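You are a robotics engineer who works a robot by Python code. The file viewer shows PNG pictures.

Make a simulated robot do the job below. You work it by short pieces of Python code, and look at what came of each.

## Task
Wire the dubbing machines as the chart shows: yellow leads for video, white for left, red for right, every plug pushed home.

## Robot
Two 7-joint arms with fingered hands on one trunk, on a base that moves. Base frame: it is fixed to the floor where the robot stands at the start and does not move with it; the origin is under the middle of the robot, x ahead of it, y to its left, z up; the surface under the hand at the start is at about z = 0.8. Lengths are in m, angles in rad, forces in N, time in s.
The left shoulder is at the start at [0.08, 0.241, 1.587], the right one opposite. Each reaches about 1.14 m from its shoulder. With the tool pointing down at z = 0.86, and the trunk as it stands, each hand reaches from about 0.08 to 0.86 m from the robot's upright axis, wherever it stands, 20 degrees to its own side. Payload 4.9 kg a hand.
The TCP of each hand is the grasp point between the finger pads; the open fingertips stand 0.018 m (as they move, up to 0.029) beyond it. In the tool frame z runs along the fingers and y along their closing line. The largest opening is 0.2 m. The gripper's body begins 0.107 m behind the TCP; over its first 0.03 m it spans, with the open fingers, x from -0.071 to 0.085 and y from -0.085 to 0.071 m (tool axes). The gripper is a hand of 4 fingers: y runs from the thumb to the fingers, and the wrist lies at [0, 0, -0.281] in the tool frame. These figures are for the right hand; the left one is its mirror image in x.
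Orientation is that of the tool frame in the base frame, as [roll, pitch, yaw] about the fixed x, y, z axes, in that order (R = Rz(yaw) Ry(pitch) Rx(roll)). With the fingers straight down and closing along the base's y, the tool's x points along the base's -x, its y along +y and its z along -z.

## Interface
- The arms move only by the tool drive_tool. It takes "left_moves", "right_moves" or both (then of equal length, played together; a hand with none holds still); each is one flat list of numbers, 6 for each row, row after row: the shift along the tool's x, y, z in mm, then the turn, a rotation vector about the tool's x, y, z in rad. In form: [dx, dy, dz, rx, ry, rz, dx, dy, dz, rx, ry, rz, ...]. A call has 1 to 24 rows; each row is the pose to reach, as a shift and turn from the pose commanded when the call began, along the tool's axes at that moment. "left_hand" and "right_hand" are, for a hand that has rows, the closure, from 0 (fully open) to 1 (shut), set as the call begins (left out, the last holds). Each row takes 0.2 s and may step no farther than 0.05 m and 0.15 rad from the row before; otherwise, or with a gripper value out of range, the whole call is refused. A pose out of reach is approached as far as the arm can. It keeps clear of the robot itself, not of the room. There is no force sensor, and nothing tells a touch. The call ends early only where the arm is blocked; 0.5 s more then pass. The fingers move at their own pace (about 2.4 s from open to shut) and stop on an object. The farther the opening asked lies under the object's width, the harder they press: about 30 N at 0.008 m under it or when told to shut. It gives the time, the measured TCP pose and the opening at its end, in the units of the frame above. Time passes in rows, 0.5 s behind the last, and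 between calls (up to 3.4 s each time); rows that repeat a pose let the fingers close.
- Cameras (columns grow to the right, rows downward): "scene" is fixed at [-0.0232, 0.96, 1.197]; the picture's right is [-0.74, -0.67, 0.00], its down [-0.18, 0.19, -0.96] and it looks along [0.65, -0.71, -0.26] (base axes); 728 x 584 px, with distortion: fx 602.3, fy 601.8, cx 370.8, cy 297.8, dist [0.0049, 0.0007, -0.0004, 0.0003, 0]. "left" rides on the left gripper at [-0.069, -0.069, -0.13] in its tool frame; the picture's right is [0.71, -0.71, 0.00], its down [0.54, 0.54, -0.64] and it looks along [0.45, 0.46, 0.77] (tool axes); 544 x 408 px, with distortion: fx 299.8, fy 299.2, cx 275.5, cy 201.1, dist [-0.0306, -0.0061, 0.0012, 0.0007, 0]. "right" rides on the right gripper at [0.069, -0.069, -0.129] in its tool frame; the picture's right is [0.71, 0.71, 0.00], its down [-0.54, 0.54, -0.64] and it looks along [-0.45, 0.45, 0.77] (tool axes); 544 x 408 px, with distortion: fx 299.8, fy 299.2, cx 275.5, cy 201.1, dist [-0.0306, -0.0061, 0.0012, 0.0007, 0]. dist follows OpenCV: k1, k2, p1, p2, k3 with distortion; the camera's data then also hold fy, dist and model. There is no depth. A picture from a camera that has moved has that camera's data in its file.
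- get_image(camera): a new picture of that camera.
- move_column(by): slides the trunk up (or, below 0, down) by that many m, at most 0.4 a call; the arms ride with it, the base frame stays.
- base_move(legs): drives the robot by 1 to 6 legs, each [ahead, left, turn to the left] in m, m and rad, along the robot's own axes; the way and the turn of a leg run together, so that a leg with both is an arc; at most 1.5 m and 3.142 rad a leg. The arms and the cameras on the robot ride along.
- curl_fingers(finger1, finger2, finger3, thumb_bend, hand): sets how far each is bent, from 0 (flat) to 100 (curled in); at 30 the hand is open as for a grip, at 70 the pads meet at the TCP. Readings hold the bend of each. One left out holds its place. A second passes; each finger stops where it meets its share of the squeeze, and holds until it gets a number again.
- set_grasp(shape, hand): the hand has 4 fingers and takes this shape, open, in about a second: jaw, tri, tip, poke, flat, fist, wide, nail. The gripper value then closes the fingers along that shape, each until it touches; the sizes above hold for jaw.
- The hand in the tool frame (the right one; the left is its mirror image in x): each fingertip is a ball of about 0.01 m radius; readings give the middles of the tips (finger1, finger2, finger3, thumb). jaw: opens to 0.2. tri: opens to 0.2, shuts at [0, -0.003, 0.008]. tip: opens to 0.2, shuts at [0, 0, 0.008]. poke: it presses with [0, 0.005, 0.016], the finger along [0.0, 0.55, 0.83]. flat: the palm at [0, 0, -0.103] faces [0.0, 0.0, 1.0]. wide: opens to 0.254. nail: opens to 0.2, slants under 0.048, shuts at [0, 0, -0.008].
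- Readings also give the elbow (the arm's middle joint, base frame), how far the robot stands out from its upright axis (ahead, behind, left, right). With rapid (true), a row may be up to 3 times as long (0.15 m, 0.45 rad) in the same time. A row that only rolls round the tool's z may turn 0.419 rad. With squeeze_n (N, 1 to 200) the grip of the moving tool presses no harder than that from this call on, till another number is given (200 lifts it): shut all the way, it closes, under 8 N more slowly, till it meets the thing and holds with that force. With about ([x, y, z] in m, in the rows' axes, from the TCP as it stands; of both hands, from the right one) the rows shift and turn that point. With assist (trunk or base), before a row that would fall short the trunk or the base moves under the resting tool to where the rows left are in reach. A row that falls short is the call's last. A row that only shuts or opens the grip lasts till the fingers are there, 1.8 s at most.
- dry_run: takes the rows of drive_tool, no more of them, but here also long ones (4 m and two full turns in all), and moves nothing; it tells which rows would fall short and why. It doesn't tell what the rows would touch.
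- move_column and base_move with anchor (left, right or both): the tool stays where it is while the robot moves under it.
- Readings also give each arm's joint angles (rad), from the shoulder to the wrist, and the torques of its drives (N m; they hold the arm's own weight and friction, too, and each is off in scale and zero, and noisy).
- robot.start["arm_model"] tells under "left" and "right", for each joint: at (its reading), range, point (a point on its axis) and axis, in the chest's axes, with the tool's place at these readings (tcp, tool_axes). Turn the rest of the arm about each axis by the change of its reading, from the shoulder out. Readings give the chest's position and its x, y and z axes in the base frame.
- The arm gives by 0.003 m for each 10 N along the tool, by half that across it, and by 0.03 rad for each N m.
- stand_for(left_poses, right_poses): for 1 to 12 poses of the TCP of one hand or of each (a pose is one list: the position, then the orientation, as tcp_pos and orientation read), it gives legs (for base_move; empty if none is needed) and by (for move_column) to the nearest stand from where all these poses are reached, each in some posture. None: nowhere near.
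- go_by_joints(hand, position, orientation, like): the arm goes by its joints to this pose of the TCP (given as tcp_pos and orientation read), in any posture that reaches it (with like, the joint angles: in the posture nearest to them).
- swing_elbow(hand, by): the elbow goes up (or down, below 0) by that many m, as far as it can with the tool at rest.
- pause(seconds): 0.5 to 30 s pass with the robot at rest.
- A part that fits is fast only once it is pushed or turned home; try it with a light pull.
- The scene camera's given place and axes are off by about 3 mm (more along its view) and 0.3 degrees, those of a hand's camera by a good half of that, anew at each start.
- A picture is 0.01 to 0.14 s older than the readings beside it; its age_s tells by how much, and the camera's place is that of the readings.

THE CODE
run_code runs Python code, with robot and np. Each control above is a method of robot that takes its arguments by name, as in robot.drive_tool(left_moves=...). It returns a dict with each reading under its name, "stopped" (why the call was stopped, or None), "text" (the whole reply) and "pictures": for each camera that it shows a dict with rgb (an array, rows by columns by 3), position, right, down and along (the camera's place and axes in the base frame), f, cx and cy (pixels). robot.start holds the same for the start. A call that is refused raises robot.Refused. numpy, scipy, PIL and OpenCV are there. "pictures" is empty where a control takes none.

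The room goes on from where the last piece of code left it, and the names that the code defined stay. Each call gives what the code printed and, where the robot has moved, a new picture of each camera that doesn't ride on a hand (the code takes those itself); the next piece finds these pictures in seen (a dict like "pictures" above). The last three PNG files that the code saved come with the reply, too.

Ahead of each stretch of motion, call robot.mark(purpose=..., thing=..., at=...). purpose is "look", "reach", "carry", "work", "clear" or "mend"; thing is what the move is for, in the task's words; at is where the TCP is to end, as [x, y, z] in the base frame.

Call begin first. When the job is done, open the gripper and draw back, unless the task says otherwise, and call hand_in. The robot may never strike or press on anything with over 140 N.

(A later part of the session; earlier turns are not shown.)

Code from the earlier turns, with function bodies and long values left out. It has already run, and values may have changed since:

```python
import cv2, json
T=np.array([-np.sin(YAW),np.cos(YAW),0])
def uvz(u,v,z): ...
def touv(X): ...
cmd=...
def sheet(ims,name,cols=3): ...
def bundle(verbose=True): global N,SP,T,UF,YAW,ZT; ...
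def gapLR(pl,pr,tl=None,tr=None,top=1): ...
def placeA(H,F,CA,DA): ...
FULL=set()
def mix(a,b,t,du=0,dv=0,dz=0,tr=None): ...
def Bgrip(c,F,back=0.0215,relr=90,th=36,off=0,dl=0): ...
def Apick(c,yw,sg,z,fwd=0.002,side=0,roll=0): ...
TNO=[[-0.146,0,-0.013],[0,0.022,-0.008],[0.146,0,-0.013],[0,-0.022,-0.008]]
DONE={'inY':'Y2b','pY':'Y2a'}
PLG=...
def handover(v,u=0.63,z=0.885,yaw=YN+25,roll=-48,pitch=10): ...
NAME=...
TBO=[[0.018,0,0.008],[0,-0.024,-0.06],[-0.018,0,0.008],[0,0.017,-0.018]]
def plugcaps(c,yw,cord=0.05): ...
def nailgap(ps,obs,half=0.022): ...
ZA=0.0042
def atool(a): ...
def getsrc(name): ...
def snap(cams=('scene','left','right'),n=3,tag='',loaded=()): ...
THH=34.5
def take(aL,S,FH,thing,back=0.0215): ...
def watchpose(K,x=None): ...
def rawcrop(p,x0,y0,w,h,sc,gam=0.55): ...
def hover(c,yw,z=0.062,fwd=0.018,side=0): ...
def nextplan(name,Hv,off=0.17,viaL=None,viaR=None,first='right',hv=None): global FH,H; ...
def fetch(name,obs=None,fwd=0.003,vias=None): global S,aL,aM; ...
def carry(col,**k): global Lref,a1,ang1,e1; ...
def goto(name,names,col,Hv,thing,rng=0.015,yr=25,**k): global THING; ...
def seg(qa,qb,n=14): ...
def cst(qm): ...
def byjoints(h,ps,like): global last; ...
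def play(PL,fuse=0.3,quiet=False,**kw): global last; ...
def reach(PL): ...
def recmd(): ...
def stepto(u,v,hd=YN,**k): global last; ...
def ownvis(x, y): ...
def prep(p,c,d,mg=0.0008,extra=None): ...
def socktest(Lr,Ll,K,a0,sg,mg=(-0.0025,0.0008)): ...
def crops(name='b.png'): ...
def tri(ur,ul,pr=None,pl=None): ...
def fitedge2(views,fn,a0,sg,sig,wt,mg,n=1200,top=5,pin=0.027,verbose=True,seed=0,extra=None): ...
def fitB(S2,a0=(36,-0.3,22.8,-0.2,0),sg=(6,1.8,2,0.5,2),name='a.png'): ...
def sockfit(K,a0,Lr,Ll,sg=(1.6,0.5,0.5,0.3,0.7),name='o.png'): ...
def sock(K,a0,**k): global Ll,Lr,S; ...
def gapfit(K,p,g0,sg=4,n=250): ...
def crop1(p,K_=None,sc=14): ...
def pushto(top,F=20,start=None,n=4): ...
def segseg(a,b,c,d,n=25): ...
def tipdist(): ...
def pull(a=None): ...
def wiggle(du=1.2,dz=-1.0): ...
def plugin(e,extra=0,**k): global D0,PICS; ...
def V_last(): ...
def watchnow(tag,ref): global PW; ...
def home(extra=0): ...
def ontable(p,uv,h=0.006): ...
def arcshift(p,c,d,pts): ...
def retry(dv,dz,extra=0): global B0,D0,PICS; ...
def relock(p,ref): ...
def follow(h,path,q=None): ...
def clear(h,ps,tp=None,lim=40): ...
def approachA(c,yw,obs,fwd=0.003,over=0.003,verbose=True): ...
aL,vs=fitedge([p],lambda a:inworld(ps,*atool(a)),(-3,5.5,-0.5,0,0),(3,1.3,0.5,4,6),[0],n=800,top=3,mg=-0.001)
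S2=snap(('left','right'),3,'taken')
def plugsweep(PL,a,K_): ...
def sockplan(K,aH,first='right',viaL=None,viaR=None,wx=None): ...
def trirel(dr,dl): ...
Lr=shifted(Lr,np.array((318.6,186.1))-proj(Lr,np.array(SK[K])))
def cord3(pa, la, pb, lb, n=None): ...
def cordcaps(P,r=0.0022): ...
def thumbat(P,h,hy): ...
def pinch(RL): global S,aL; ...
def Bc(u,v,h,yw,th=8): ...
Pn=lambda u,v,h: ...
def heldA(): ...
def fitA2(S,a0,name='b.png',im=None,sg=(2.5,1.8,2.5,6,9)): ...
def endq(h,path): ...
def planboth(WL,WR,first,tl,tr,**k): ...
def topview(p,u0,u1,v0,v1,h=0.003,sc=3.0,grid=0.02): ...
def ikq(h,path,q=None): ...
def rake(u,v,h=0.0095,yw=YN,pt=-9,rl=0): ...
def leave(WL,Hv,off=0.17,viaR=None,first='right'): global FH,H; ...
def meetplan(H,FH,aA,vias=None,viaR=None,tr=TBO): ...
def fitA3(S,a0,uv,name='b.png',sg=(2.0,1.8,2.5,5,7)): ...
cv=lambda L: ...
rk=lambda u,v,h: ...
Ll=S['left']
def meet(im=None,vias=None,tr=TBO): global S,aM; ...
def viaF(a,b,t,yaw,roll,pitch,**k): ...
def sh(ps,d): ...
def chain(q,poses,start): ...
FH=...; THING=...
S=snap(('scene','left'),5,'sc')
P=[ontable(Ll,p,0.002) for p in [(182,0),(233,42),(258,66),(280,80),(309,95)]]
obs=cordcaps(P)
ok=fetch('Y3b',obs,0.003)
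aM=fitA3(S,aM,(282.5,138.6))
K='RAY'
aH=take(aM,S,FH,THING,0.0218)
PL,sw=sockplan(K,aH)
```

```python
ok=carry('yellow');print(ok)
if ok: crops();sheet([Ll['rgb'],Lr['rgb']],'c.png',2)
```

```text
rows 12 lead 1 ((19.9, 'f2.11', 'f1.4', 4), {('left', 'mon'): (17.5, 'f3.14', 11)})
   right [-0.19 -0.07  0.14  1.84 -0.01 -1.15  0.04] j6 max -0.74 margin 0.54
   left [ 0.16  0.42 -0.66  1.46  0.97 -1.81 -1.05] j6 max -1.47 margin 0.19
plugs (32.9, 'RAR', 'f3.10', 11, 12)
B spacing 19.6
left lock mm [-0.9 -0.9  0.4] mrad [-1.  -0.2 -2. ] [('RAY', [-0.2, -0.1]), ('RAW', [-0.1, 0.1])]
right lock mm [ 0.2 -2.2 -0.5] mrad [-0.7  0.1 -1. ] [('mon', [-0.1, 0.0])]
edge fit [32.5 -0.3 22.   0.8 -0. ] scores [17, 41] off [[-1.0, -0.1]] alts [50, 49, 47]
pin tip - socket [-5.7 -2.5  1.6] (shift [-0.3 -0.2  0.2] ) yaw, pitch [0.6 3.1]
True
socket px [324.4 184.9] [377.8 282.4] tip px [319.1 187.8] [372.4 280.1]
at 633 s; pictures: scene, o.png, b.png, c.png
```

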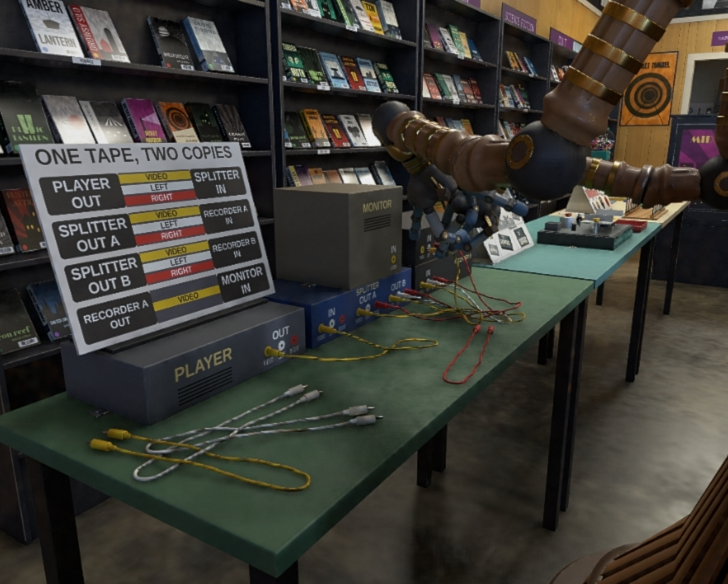

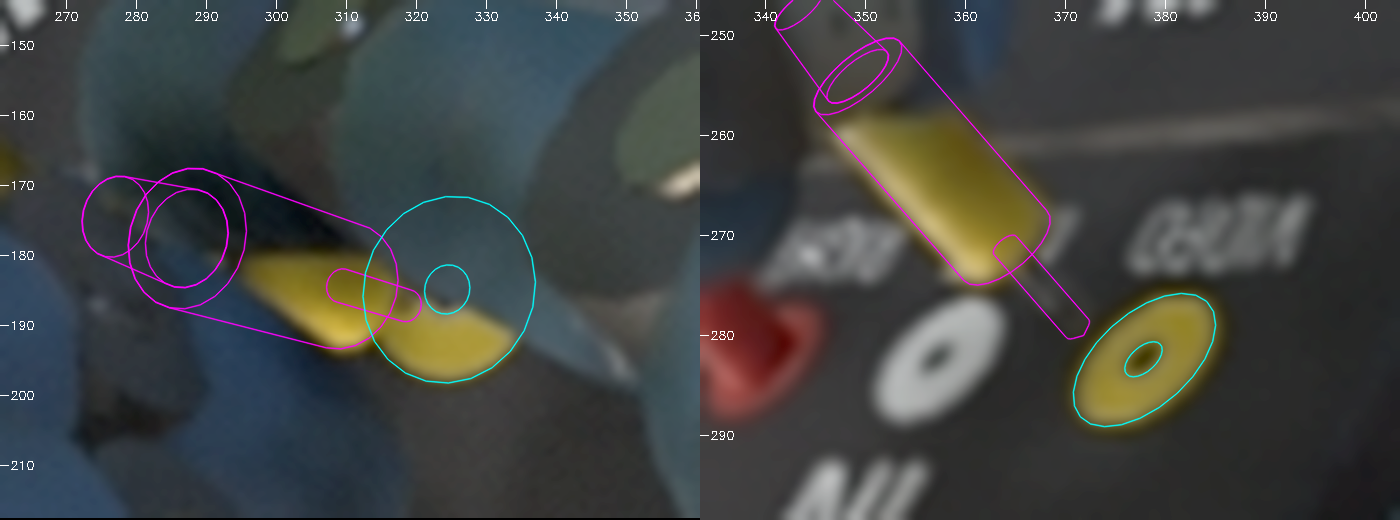

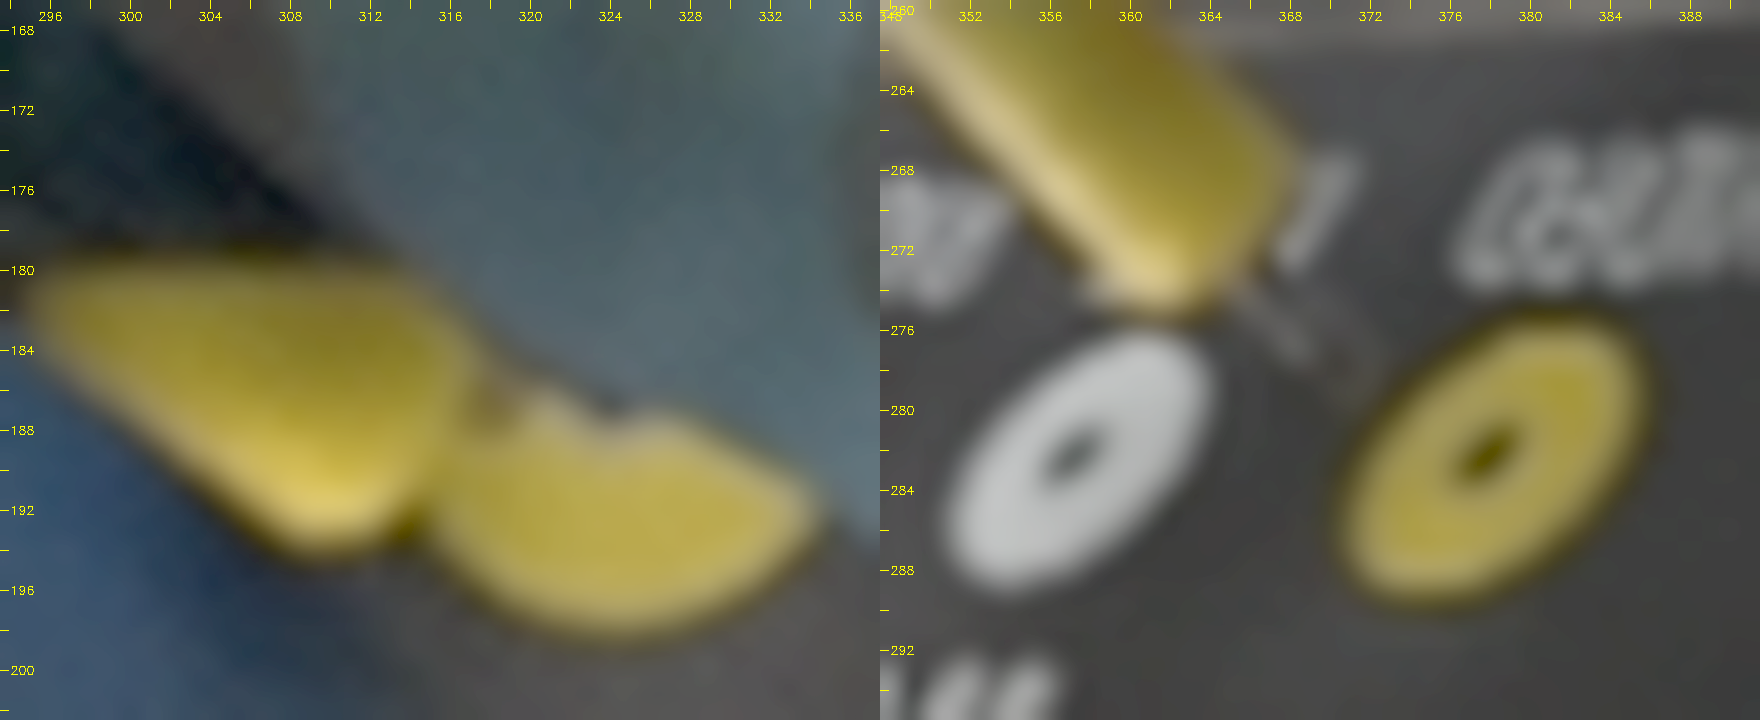

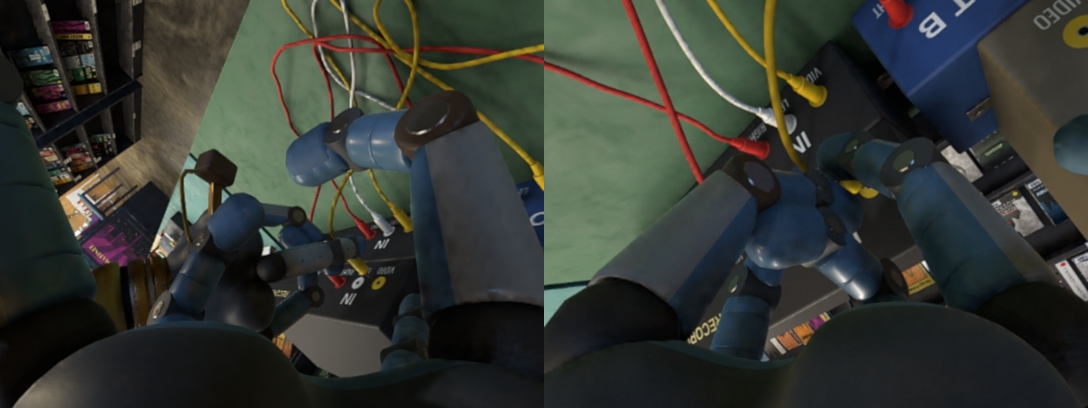

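```python
ok=plugin((-5.8,-1.7,1.0))
```

```text
force [1.5 0.1 0.9] tips from socket [-44.    0.1  -1.9] bent -0.9 apart 20.0
[shift -0.1 -0.6] gap 10.5 yaw -0.4 pitch -0.1 scores [24, 23, 23, 24, 23, 22, 23, 24, 25, 25, 31, 34, 34, 32, 29, 24, 14] hole grey 34
top 28.6 give [-4.4 -0.1 -4.1] force [18.   0.5  3.5] tips from socket [-30.1  -0.7  -1.5] bent -1.7 apart 19.3
[shift -0.2 -0.7] tips 30.1, home at 33.5
force [-4.6  1.1  4.8] tips from socket [-33.6   0.7  -0.7] bent 7.0 apart 20.5
[shift -0.6 -0.8] HOME, see picture
at 637 s; pictures: scene, o.png
```

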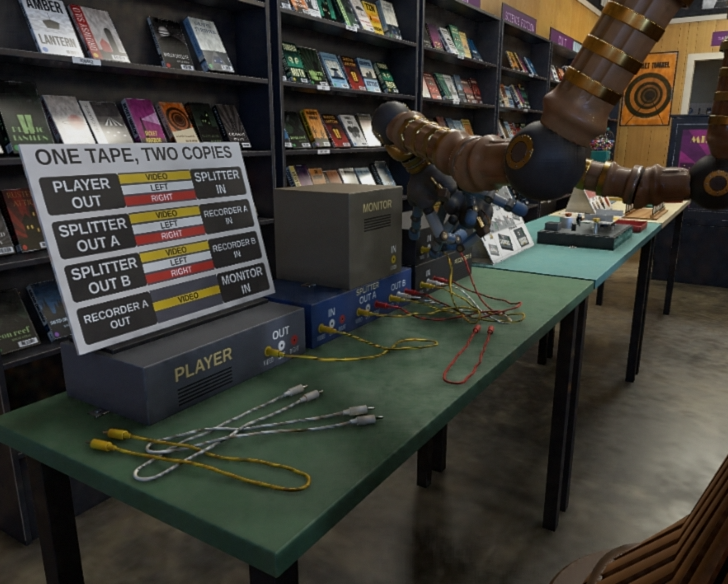

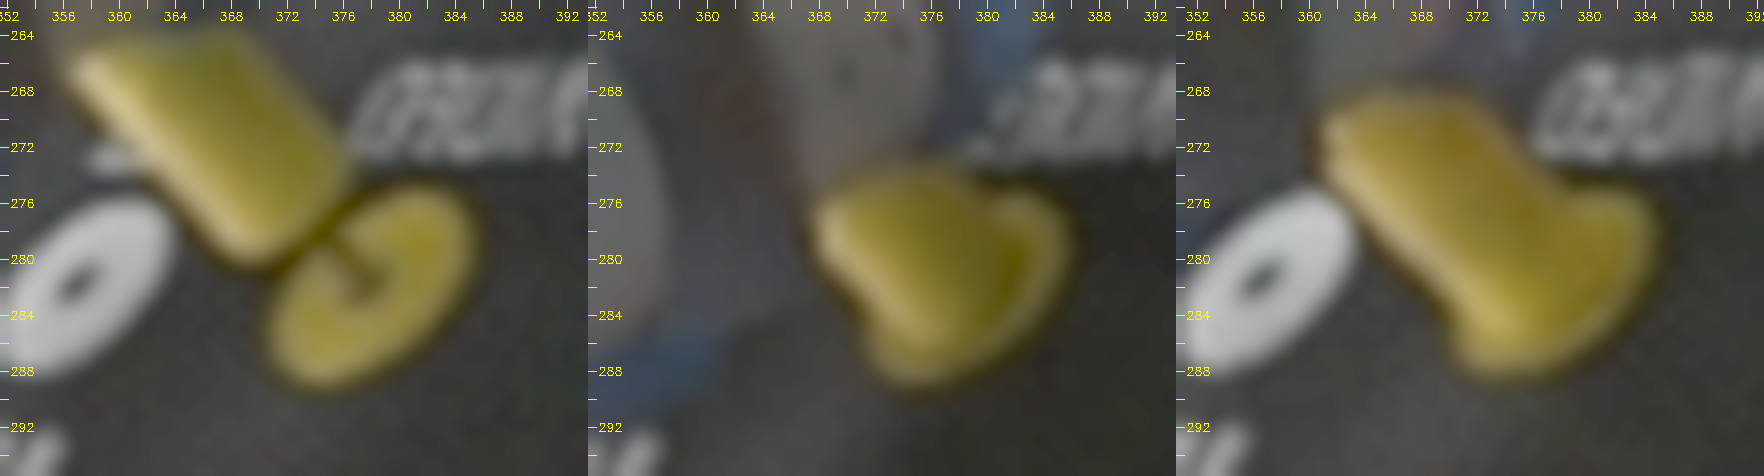

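```python
FULL.add(K);DONE[K]='Y3b'
S=snap(('scene','left'),5,'sc')
sheet([topview(S['scene'],0.48,0.76,-0.42,0.12,0.004,1.65,0.05),topview(S['left'],0.48,0.76,-0.42,0.12,0.004,1.65,0.05)],'a.png',2)
sheet([rawcrop(S['scene'],400,270,150,125,7)],'b.png',1)
```

```text
at 638 s; pictures: a.png, b.png
```

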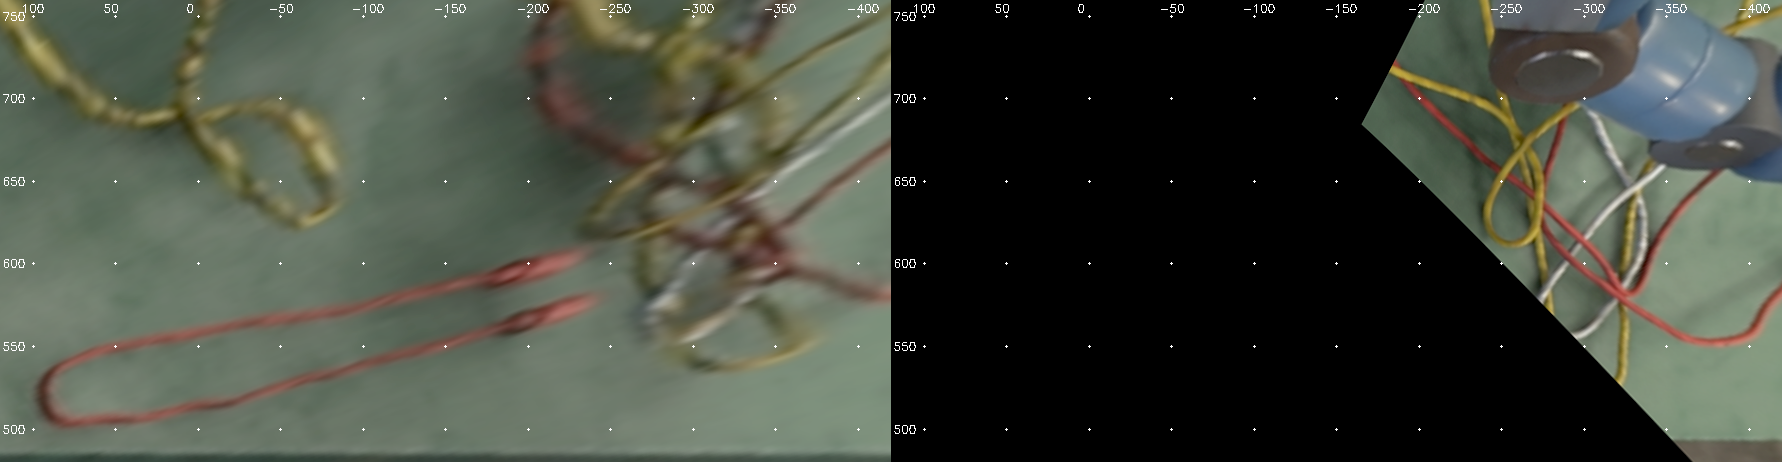

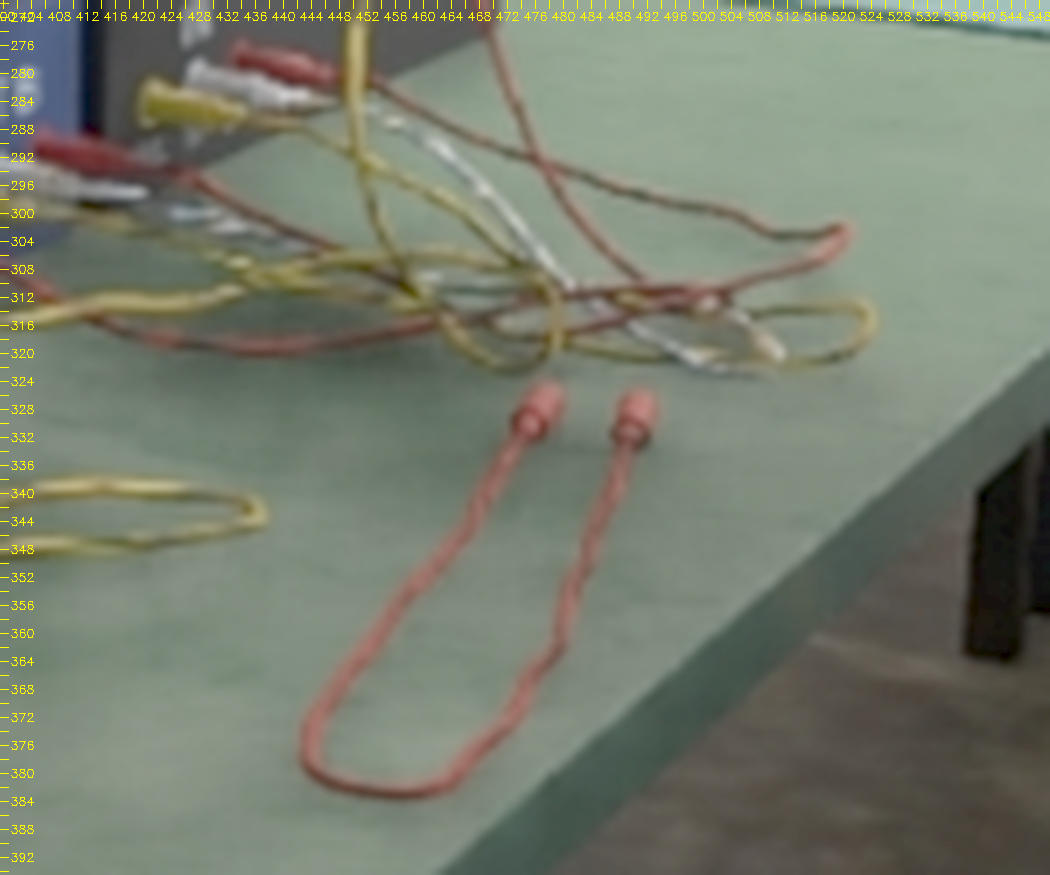

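```python
PLG['R3a']=(uvz(0.596,-0.203,ZT+0.006),-63);PLG['R3b']=(uvz(0.569,-0.208,ZT+0.006),-63)
hv=hover(*PLG['R3a'],z=0.075,fwd=0.03,side=0.008);Hv=handover(-0.10,0.64)
pk=Apick(*PLG['R3a'],1,ZA,0.002,0.025)
for off in (0.17,0.22,0.26,0.3):
    wb=Bgrip(*Hv,relr=100,th=THH,off=off);print(off,np.round(touv(wb[0]),3),gapLR(pk,wb,TNO,TBO)[0],gapLR(hv,wb,TNO,TBO)[0])
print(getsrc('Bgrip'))
```

```text
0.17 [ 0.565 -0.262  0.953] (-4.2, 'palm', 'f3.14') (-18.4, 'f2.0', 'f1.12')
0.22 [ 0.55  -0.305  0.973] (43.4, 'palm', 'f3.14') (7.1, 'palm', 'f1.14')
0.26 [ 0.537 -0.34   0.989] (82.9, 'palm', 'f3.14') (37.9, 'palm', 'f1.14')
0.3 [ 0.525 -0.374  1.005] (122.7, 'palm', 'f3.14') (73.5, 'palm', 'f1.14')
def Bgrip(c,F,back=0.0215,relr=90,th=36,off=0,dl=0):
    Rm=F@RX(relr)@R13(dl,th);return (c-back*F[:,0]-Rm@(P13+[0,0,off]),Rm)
at 638 s; pictures: none, as the robot has not moved
```

```python
c1=cmd['right'];wb=Bgrip(*Hv,relr=100,th=THH,off=0.26)
PL,sw=nextplan('R3a',Hv,off=0.26,hv=hv);print(sw,len(PL['left']))
q,_,_=endq('left',PL['left'])
aA=placeA(*Hv,*atool(np.array([-4,-2,-2,0,-2.])))
pk=Apick(*PLG['R3a'],1,0.02);wA=watchpose('inR')
for o in chain(q,[[pk],[mix(pk,aA,0.42,dz=0.022,tr=0.25),aA],[mix(aA,wA,0.45,du=-0.018,dv=0.02,dz=0.012),wA]],hv): print(o)
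print([np.round(touv(p[0]),3).tolist() for p in PL['right'][::2]])
```

```text
rows 12 lead 1 ((21.3, 'f2.11', 'cam', 0), {('left', 'mon'): (17.7, 'f3.14', 0)})
   right [-0.02 -0.32  0.45  1.89  1.3  -1.63 -0.56] j6 max -1.20 margin 0.37
   left [ 0.3   0.41 -1.28  1.53  0.39 -1.65 -1.86] j6 max -1.65 margin 0.14
((21.3, 'f2.11', 'cam', 0), {('left', 'mon'): (17.7, 'f3.14', 0)}) 12
([0.41, 0.33, -1.34, 1.47, 0.32, -1.55, -1.93], np.float64(0.0))
([1.12, -0.37, -0.8, 1.77, 0.58, -1.37, -1.68], np.float64(0.0))
([0.87, 0.44, -0.89, 1.29, 0.92, -1.97, -1.65], np.float64(0.0))
[[0.757, -0.372, 0.949], [0.68, -0.366, 0.985], [0.622, -0.356, 0.988], [0.576, -0.348, 0.989], [0.544, -0.341, 0.989], [0.537, -0.34, 0.989]]
at 638 s; pictures: scene
```

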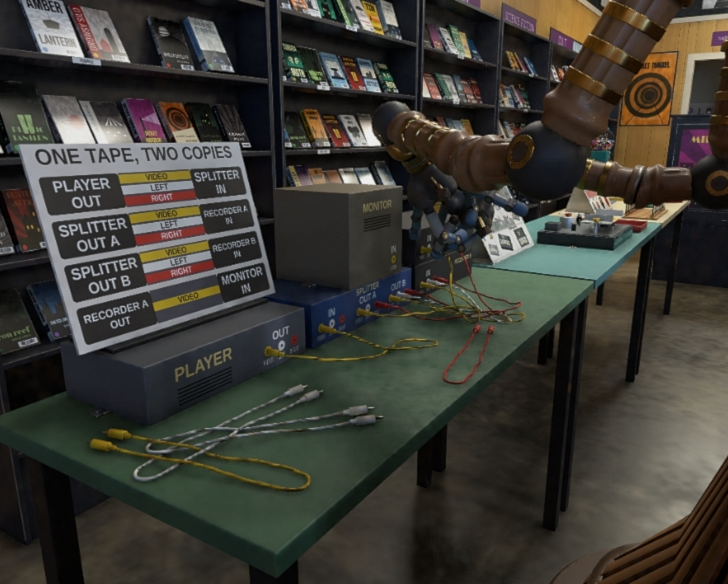

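```python
goto('R3a',['R3a','R3b'],'R',Hv,'red plug for Splitter IN',off=0.26,hv=hv)
```

```text
rows 12 lead 1 ((21.3, 'f2.11', 'cam', 0), {('left', 'mon'): (17.7, 'f3.14', 0)})
   right [-0.02 -0.32  0.45  1.89  1.3  -1.63 -0.56] j6 max -1.20 margin 0.37
   left [ 0.3   0.41 -1.28  1.53  0.39 -1.65 -1.86] j6 max -1.65 margin 0.14
right t 638.8 [67.0, 100.0, 67.0, 84.0] [[16.9, -0.1, 7.5], [0.6, -23.9, -60.3], [-17.3, -0.4, 7.9], [-0.7, 17.5, -18.8]]
no sockets
R3a coarse [ 0.5954 -0.194   0.8046] -70 0.94 fine [ 0.5951 -0.1941  0.8046] -71.3 q 0.97 seen 1.00
R3b coarse [ 0.5683 -0.202   0.8046] -64 0.94 fine [ 0.5677 -0.2023  0.8046] -65.1 q 0.96 seen 1.00
at 642 s; pictures: scene, a.png
```

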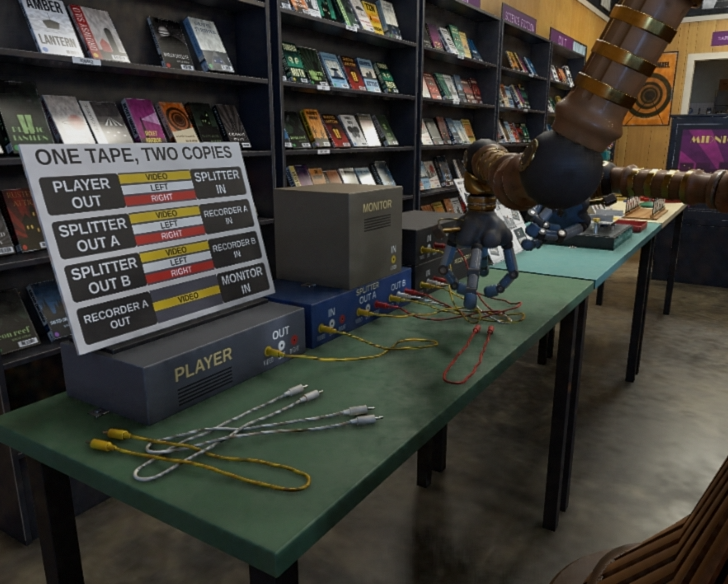

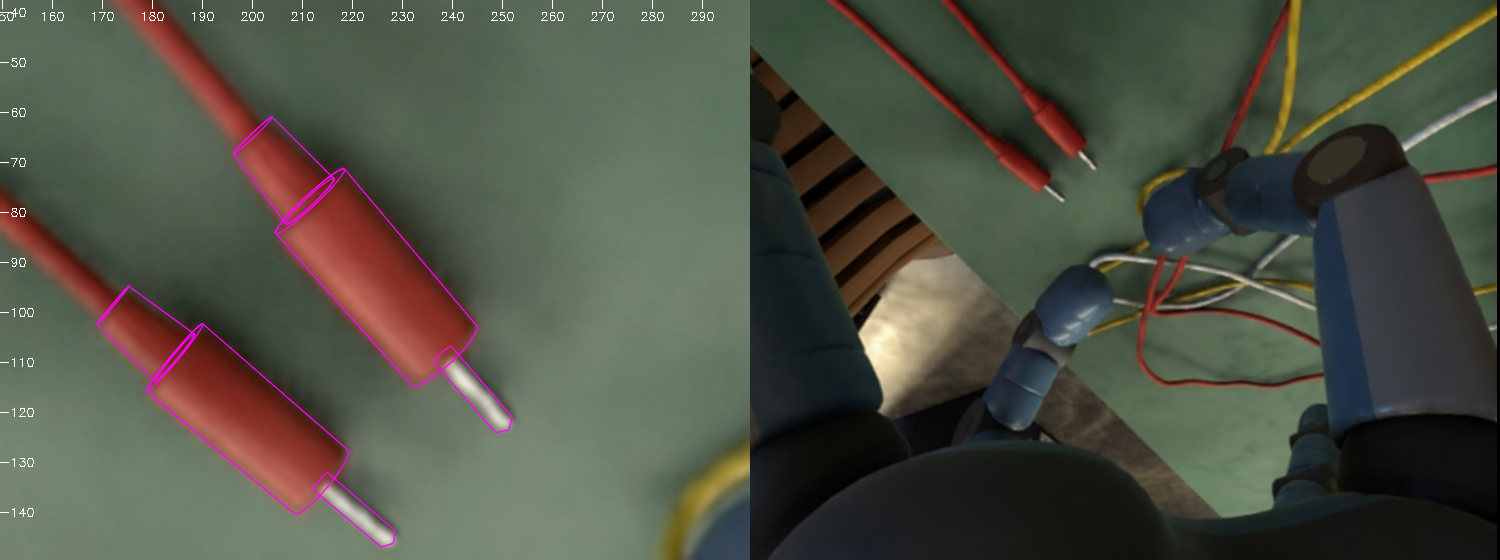

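```python
obs=plugcaps(*PLG['R3b']);wp,sf=approachA(*PLG['R3a'],obs,0.002);print(sf,len(wp))
ok=fetch('R3a',obs,0.002);print(ok,aL,aM)
```

```text
sweep from 5 (h 9.5) to 29
0.029 4
sweep from 5 (h 9.5) to 29
end clear {'table': (-5.6, 'f2.14')}
left t 644.7 pinch uvz [ 0.6263 -0.192   0.7926] err mm [ 1.7 -0.1  1.1] q [ 0.39  0.38 -1.33  1.39  0.38 -1.49 -2.1 ]
tip heights mm f2 10.3 th 10.9
spacing 25.7 t 647.1 [23.0, 75.0, 20.0, 63.0] [[-120.2, 0.2, 4.7], [-1.2, 12.5, -10.2], [125.3, -0.1, 0.9], [-0.8, -13.2, -9.2]]
edge fit [-4.9 -0.5 -1.7 -3.4 -0.7] scores [65] off [] alts [60, 54, 52]
rows 16 lead 0 ((24.0, 'f2.9', 'f1.14', 15), {})
   left [ 1.12 -0.37 -0.79  1.77  0.58 -1.35 -1.75] j6 max -1.35 margin 0.42
   right [-0.18 -0.22  0.13  1.62  1.22 -1.13 -0.56] j6 max -1.13 margin 0.41
t 651.3 [26.0, 75.0, 26.0, 63.0] [[-115.2, -0.2, 6.8], [-1.2, 12.5, -10.2], [115.2, 0.7, 6.7], [-0.8, -13.2, -9.2]]
edge fit [-5.  -0.5 -1.7 -1.8  0.2] scores [78] off [] alts [77, 77, 76]
rear px [279.5 144. ]
True [-4.8966 -0.5367 -1.6643 -3.3747 -0.6546] [-5.0318 -0.5385 -1.6647 -1.8024  0.1619]
at 652 s; pictures: scene, a.png, b.png
```

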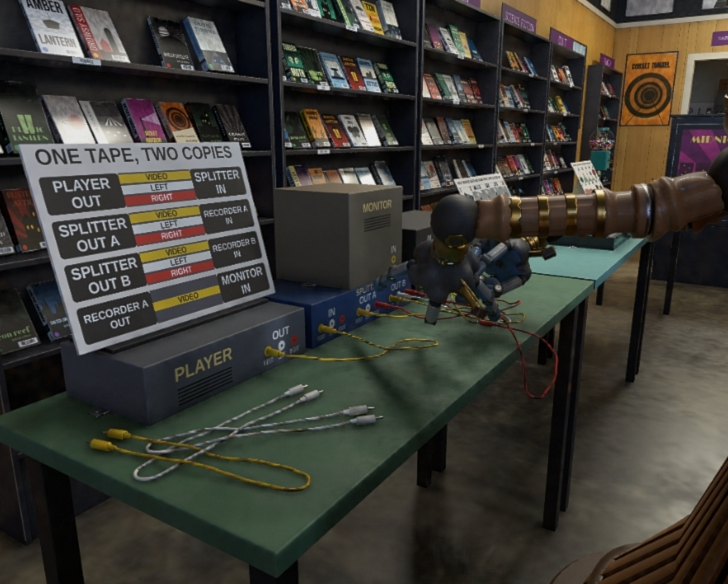

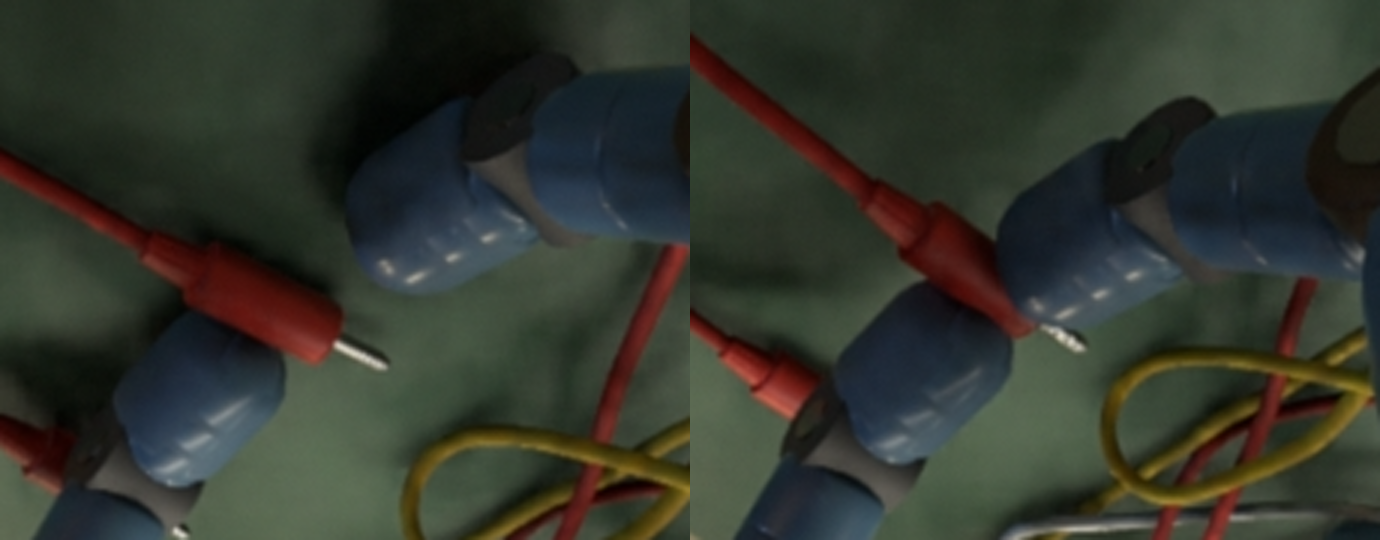

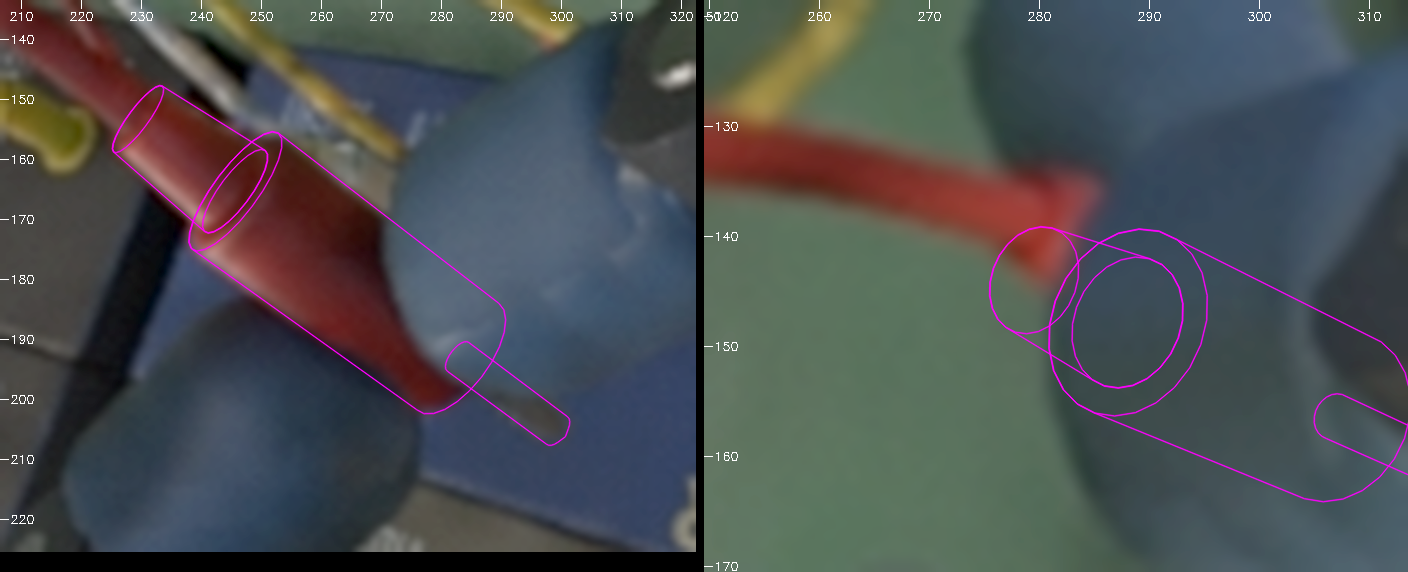

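```python
aM=fitA3(S,aM,(281,138.9))
Sc=snap(('scene',),5,'sc')
sheet([rawcrop(Sc['scene'],440,280,140,130,6),cv2.resize(S['left']['rgb'],(816,612))],'a.png',2)
```

```text
edge fit [-5.7 -1.4 -3.  -0.3  3.6] scores [76] off [] alts [37, 37, 37, 36]
rear px [280.5 139.3]
at 652 s; pictures: b.png, a.png
```

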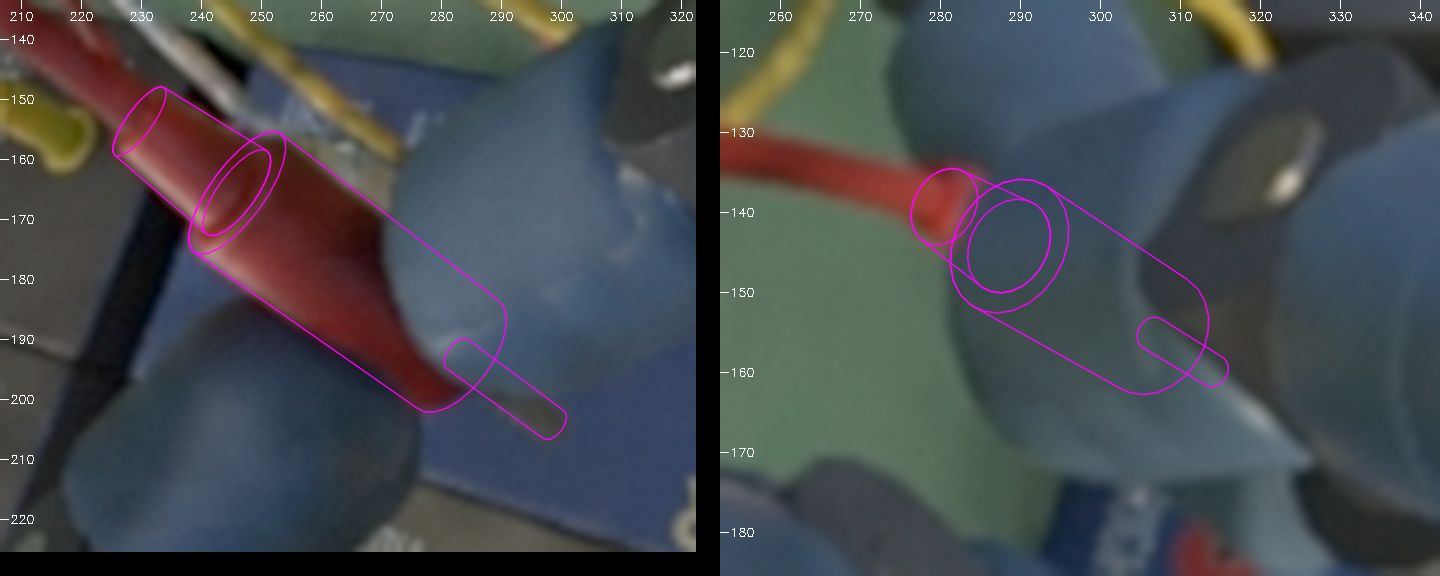

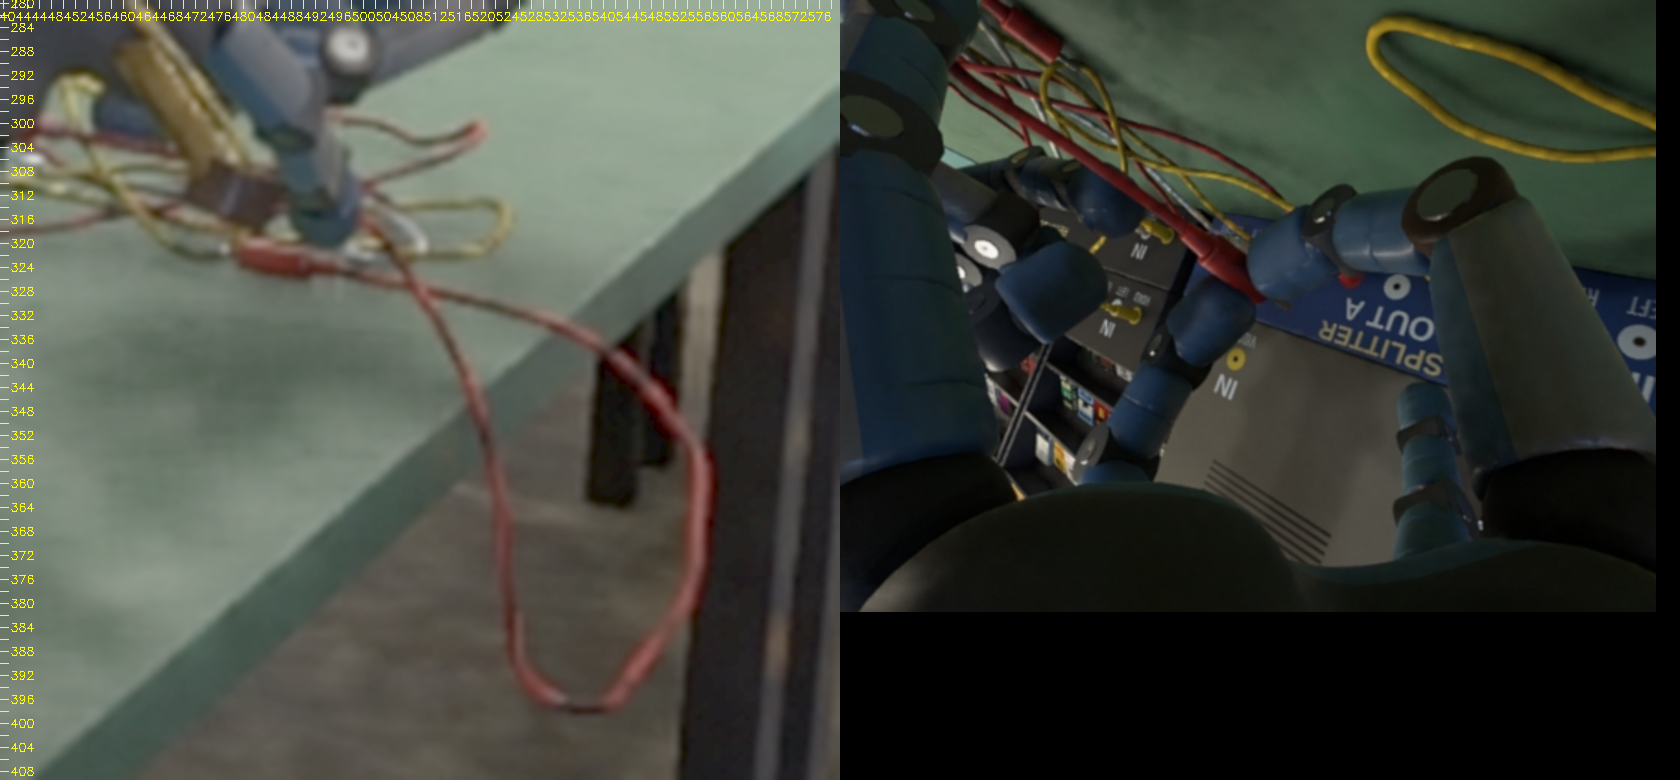

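```python
THING='red plug for Player OUT';K='pR';aH=take(aM,S,FH,THING,0.0218);print(aH)
if aH is not None and 28<aH[0]<47 and abs(aH[4])<9 and abs(aH[1])<4.5:
    robot.mark(purpose='carry',thing='red plug, to '+NAME[K],at=[float(x) for x in cmd['right'][0]+0.15*T])
    stepto(0.099,0.0)
    PL,sw=sockplan(K,aH);print(sw,len(PL['right']))
```

```text
3 [(4.2, 'f1.9', 'th.4'), (4.7, 'f2.13', 'th.14'), (7.8, 'th.14', 'f3.14')]
right t 653.9 [69.0, 100.0, 70.0, 85.0] [[11.1, 0.5, 7.9], [-0.1, -24.1, -60.1], [-9.6, 0.1, 8.4], [0.1, 16.3, -17.3]]
B spacing 20.7
B spacing 20.7
edge fit [34.6  0.3 20.3  0.2 -0.1] scores [14, 72] off [[-0.2, 2.3]] alts [68, 67, 67, 66, 55]
[34.6049  0.2622 20.2587  0.1999 -0.1334]
[0.1, 0.013, 0.174] [ 0.103 -0.002  1.565] None
rows 10 lead 0 ((18.4, 'f2.10', 'palm', 8), {('left', 'player'): (17.0, 'f3.14', 9), ('right', 'table'): (23.1, 'f1.14', 9)})
   right [-0.41  0.29 -0.44  1.21 -0.36 -1.1   0.96] j6 max -0.83 margin 0.78
   left [ 0.87  0.44 -0.88  1.28  0.92 -1.97 -1.66] j6 max -1.55 margin 0.03
plugs (33.6, 'pY', 'f1.10', 9, 10)
((18.4, 'f2.10', 'palm', 8), {('left', 'player'): (17.0, 'f3.14', 9), ('right', 'table'): (23.1, 'f1.14', 9)}) 10
at 658 s; pictures: scene, a.png
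```

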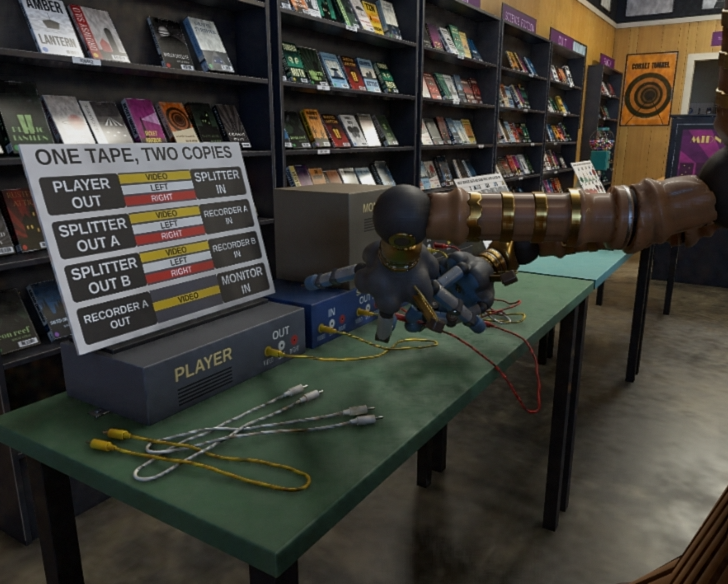

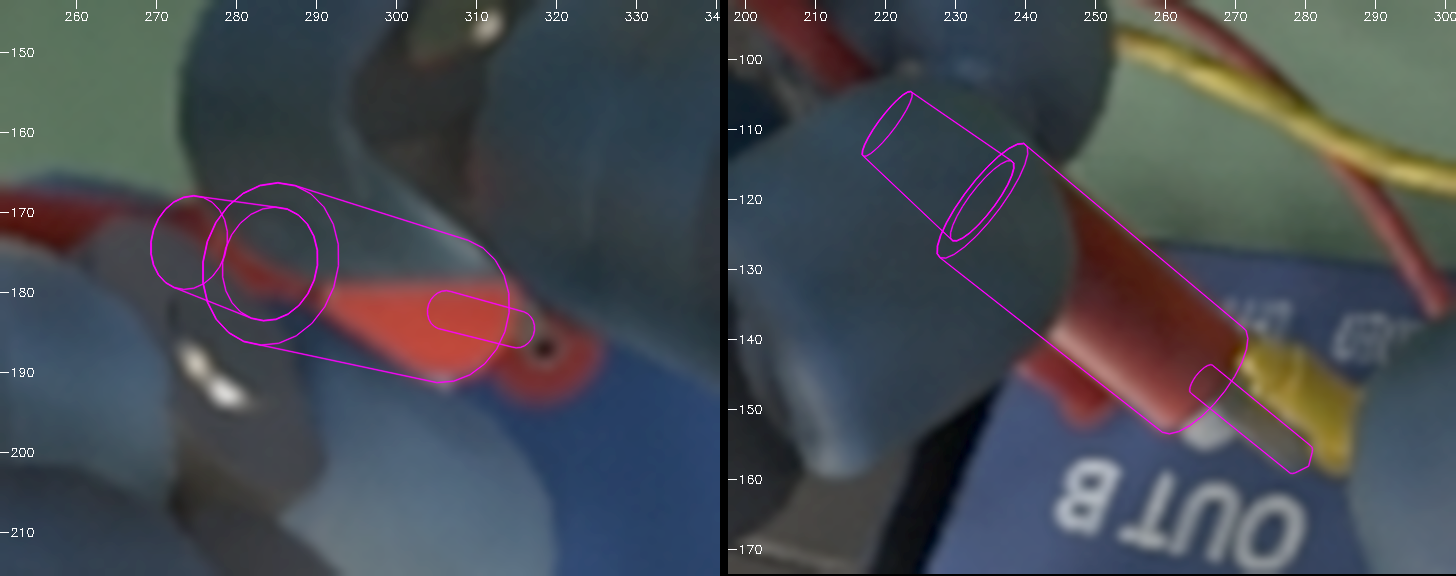

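```python
ok=carry('red');print(ok)
if ok: crops();sheet([Ll['rgb'],Lr['rgb']],'c.png',2)
```

```text
rows 10 lead 0 ((18.4, 'f2.10', 'palm', 8), {('left', 'player'): (17.0, 'f3.14', 9), ('right', 'table'): (23.1, 'f1.14', 9)})
   right [-0.41  0.29 -0.44  1.21 -0.36 -1.1   0.96] j6 max -0.83 margin 0.78
   left [ 0.87  0.44 -0.88  1.28  0.92 -1.97 -1.66] j6 max -1.55 margin 0.03
plugs (33.6, 'pY', 'f1.10', 9, 10)
B spacing 20.7
left lock mm [-0.5 -0.8  0.6] mrad [-1.  -0.6 -1.6] [('pR', [-0.2, 0.0])]
no sockets
edge fit [36.3  0.3 20.2  0.4  0.2] scores [10, 27] off [[-0.7, -0.3]] alts [33, 33, 33]
pin tip - socket [-5.3  0.8 -1. ] (shift [-0.3 -0.1  0.1] ) yaw, pitch [ 0.2 -1.9]
True
socket px [318.6 185.7] [378.8 279.5] tip px [315.2 183. ] [376.7 275.6]
at 661 s; pictures: scene, o.png, b.png, c.png
```

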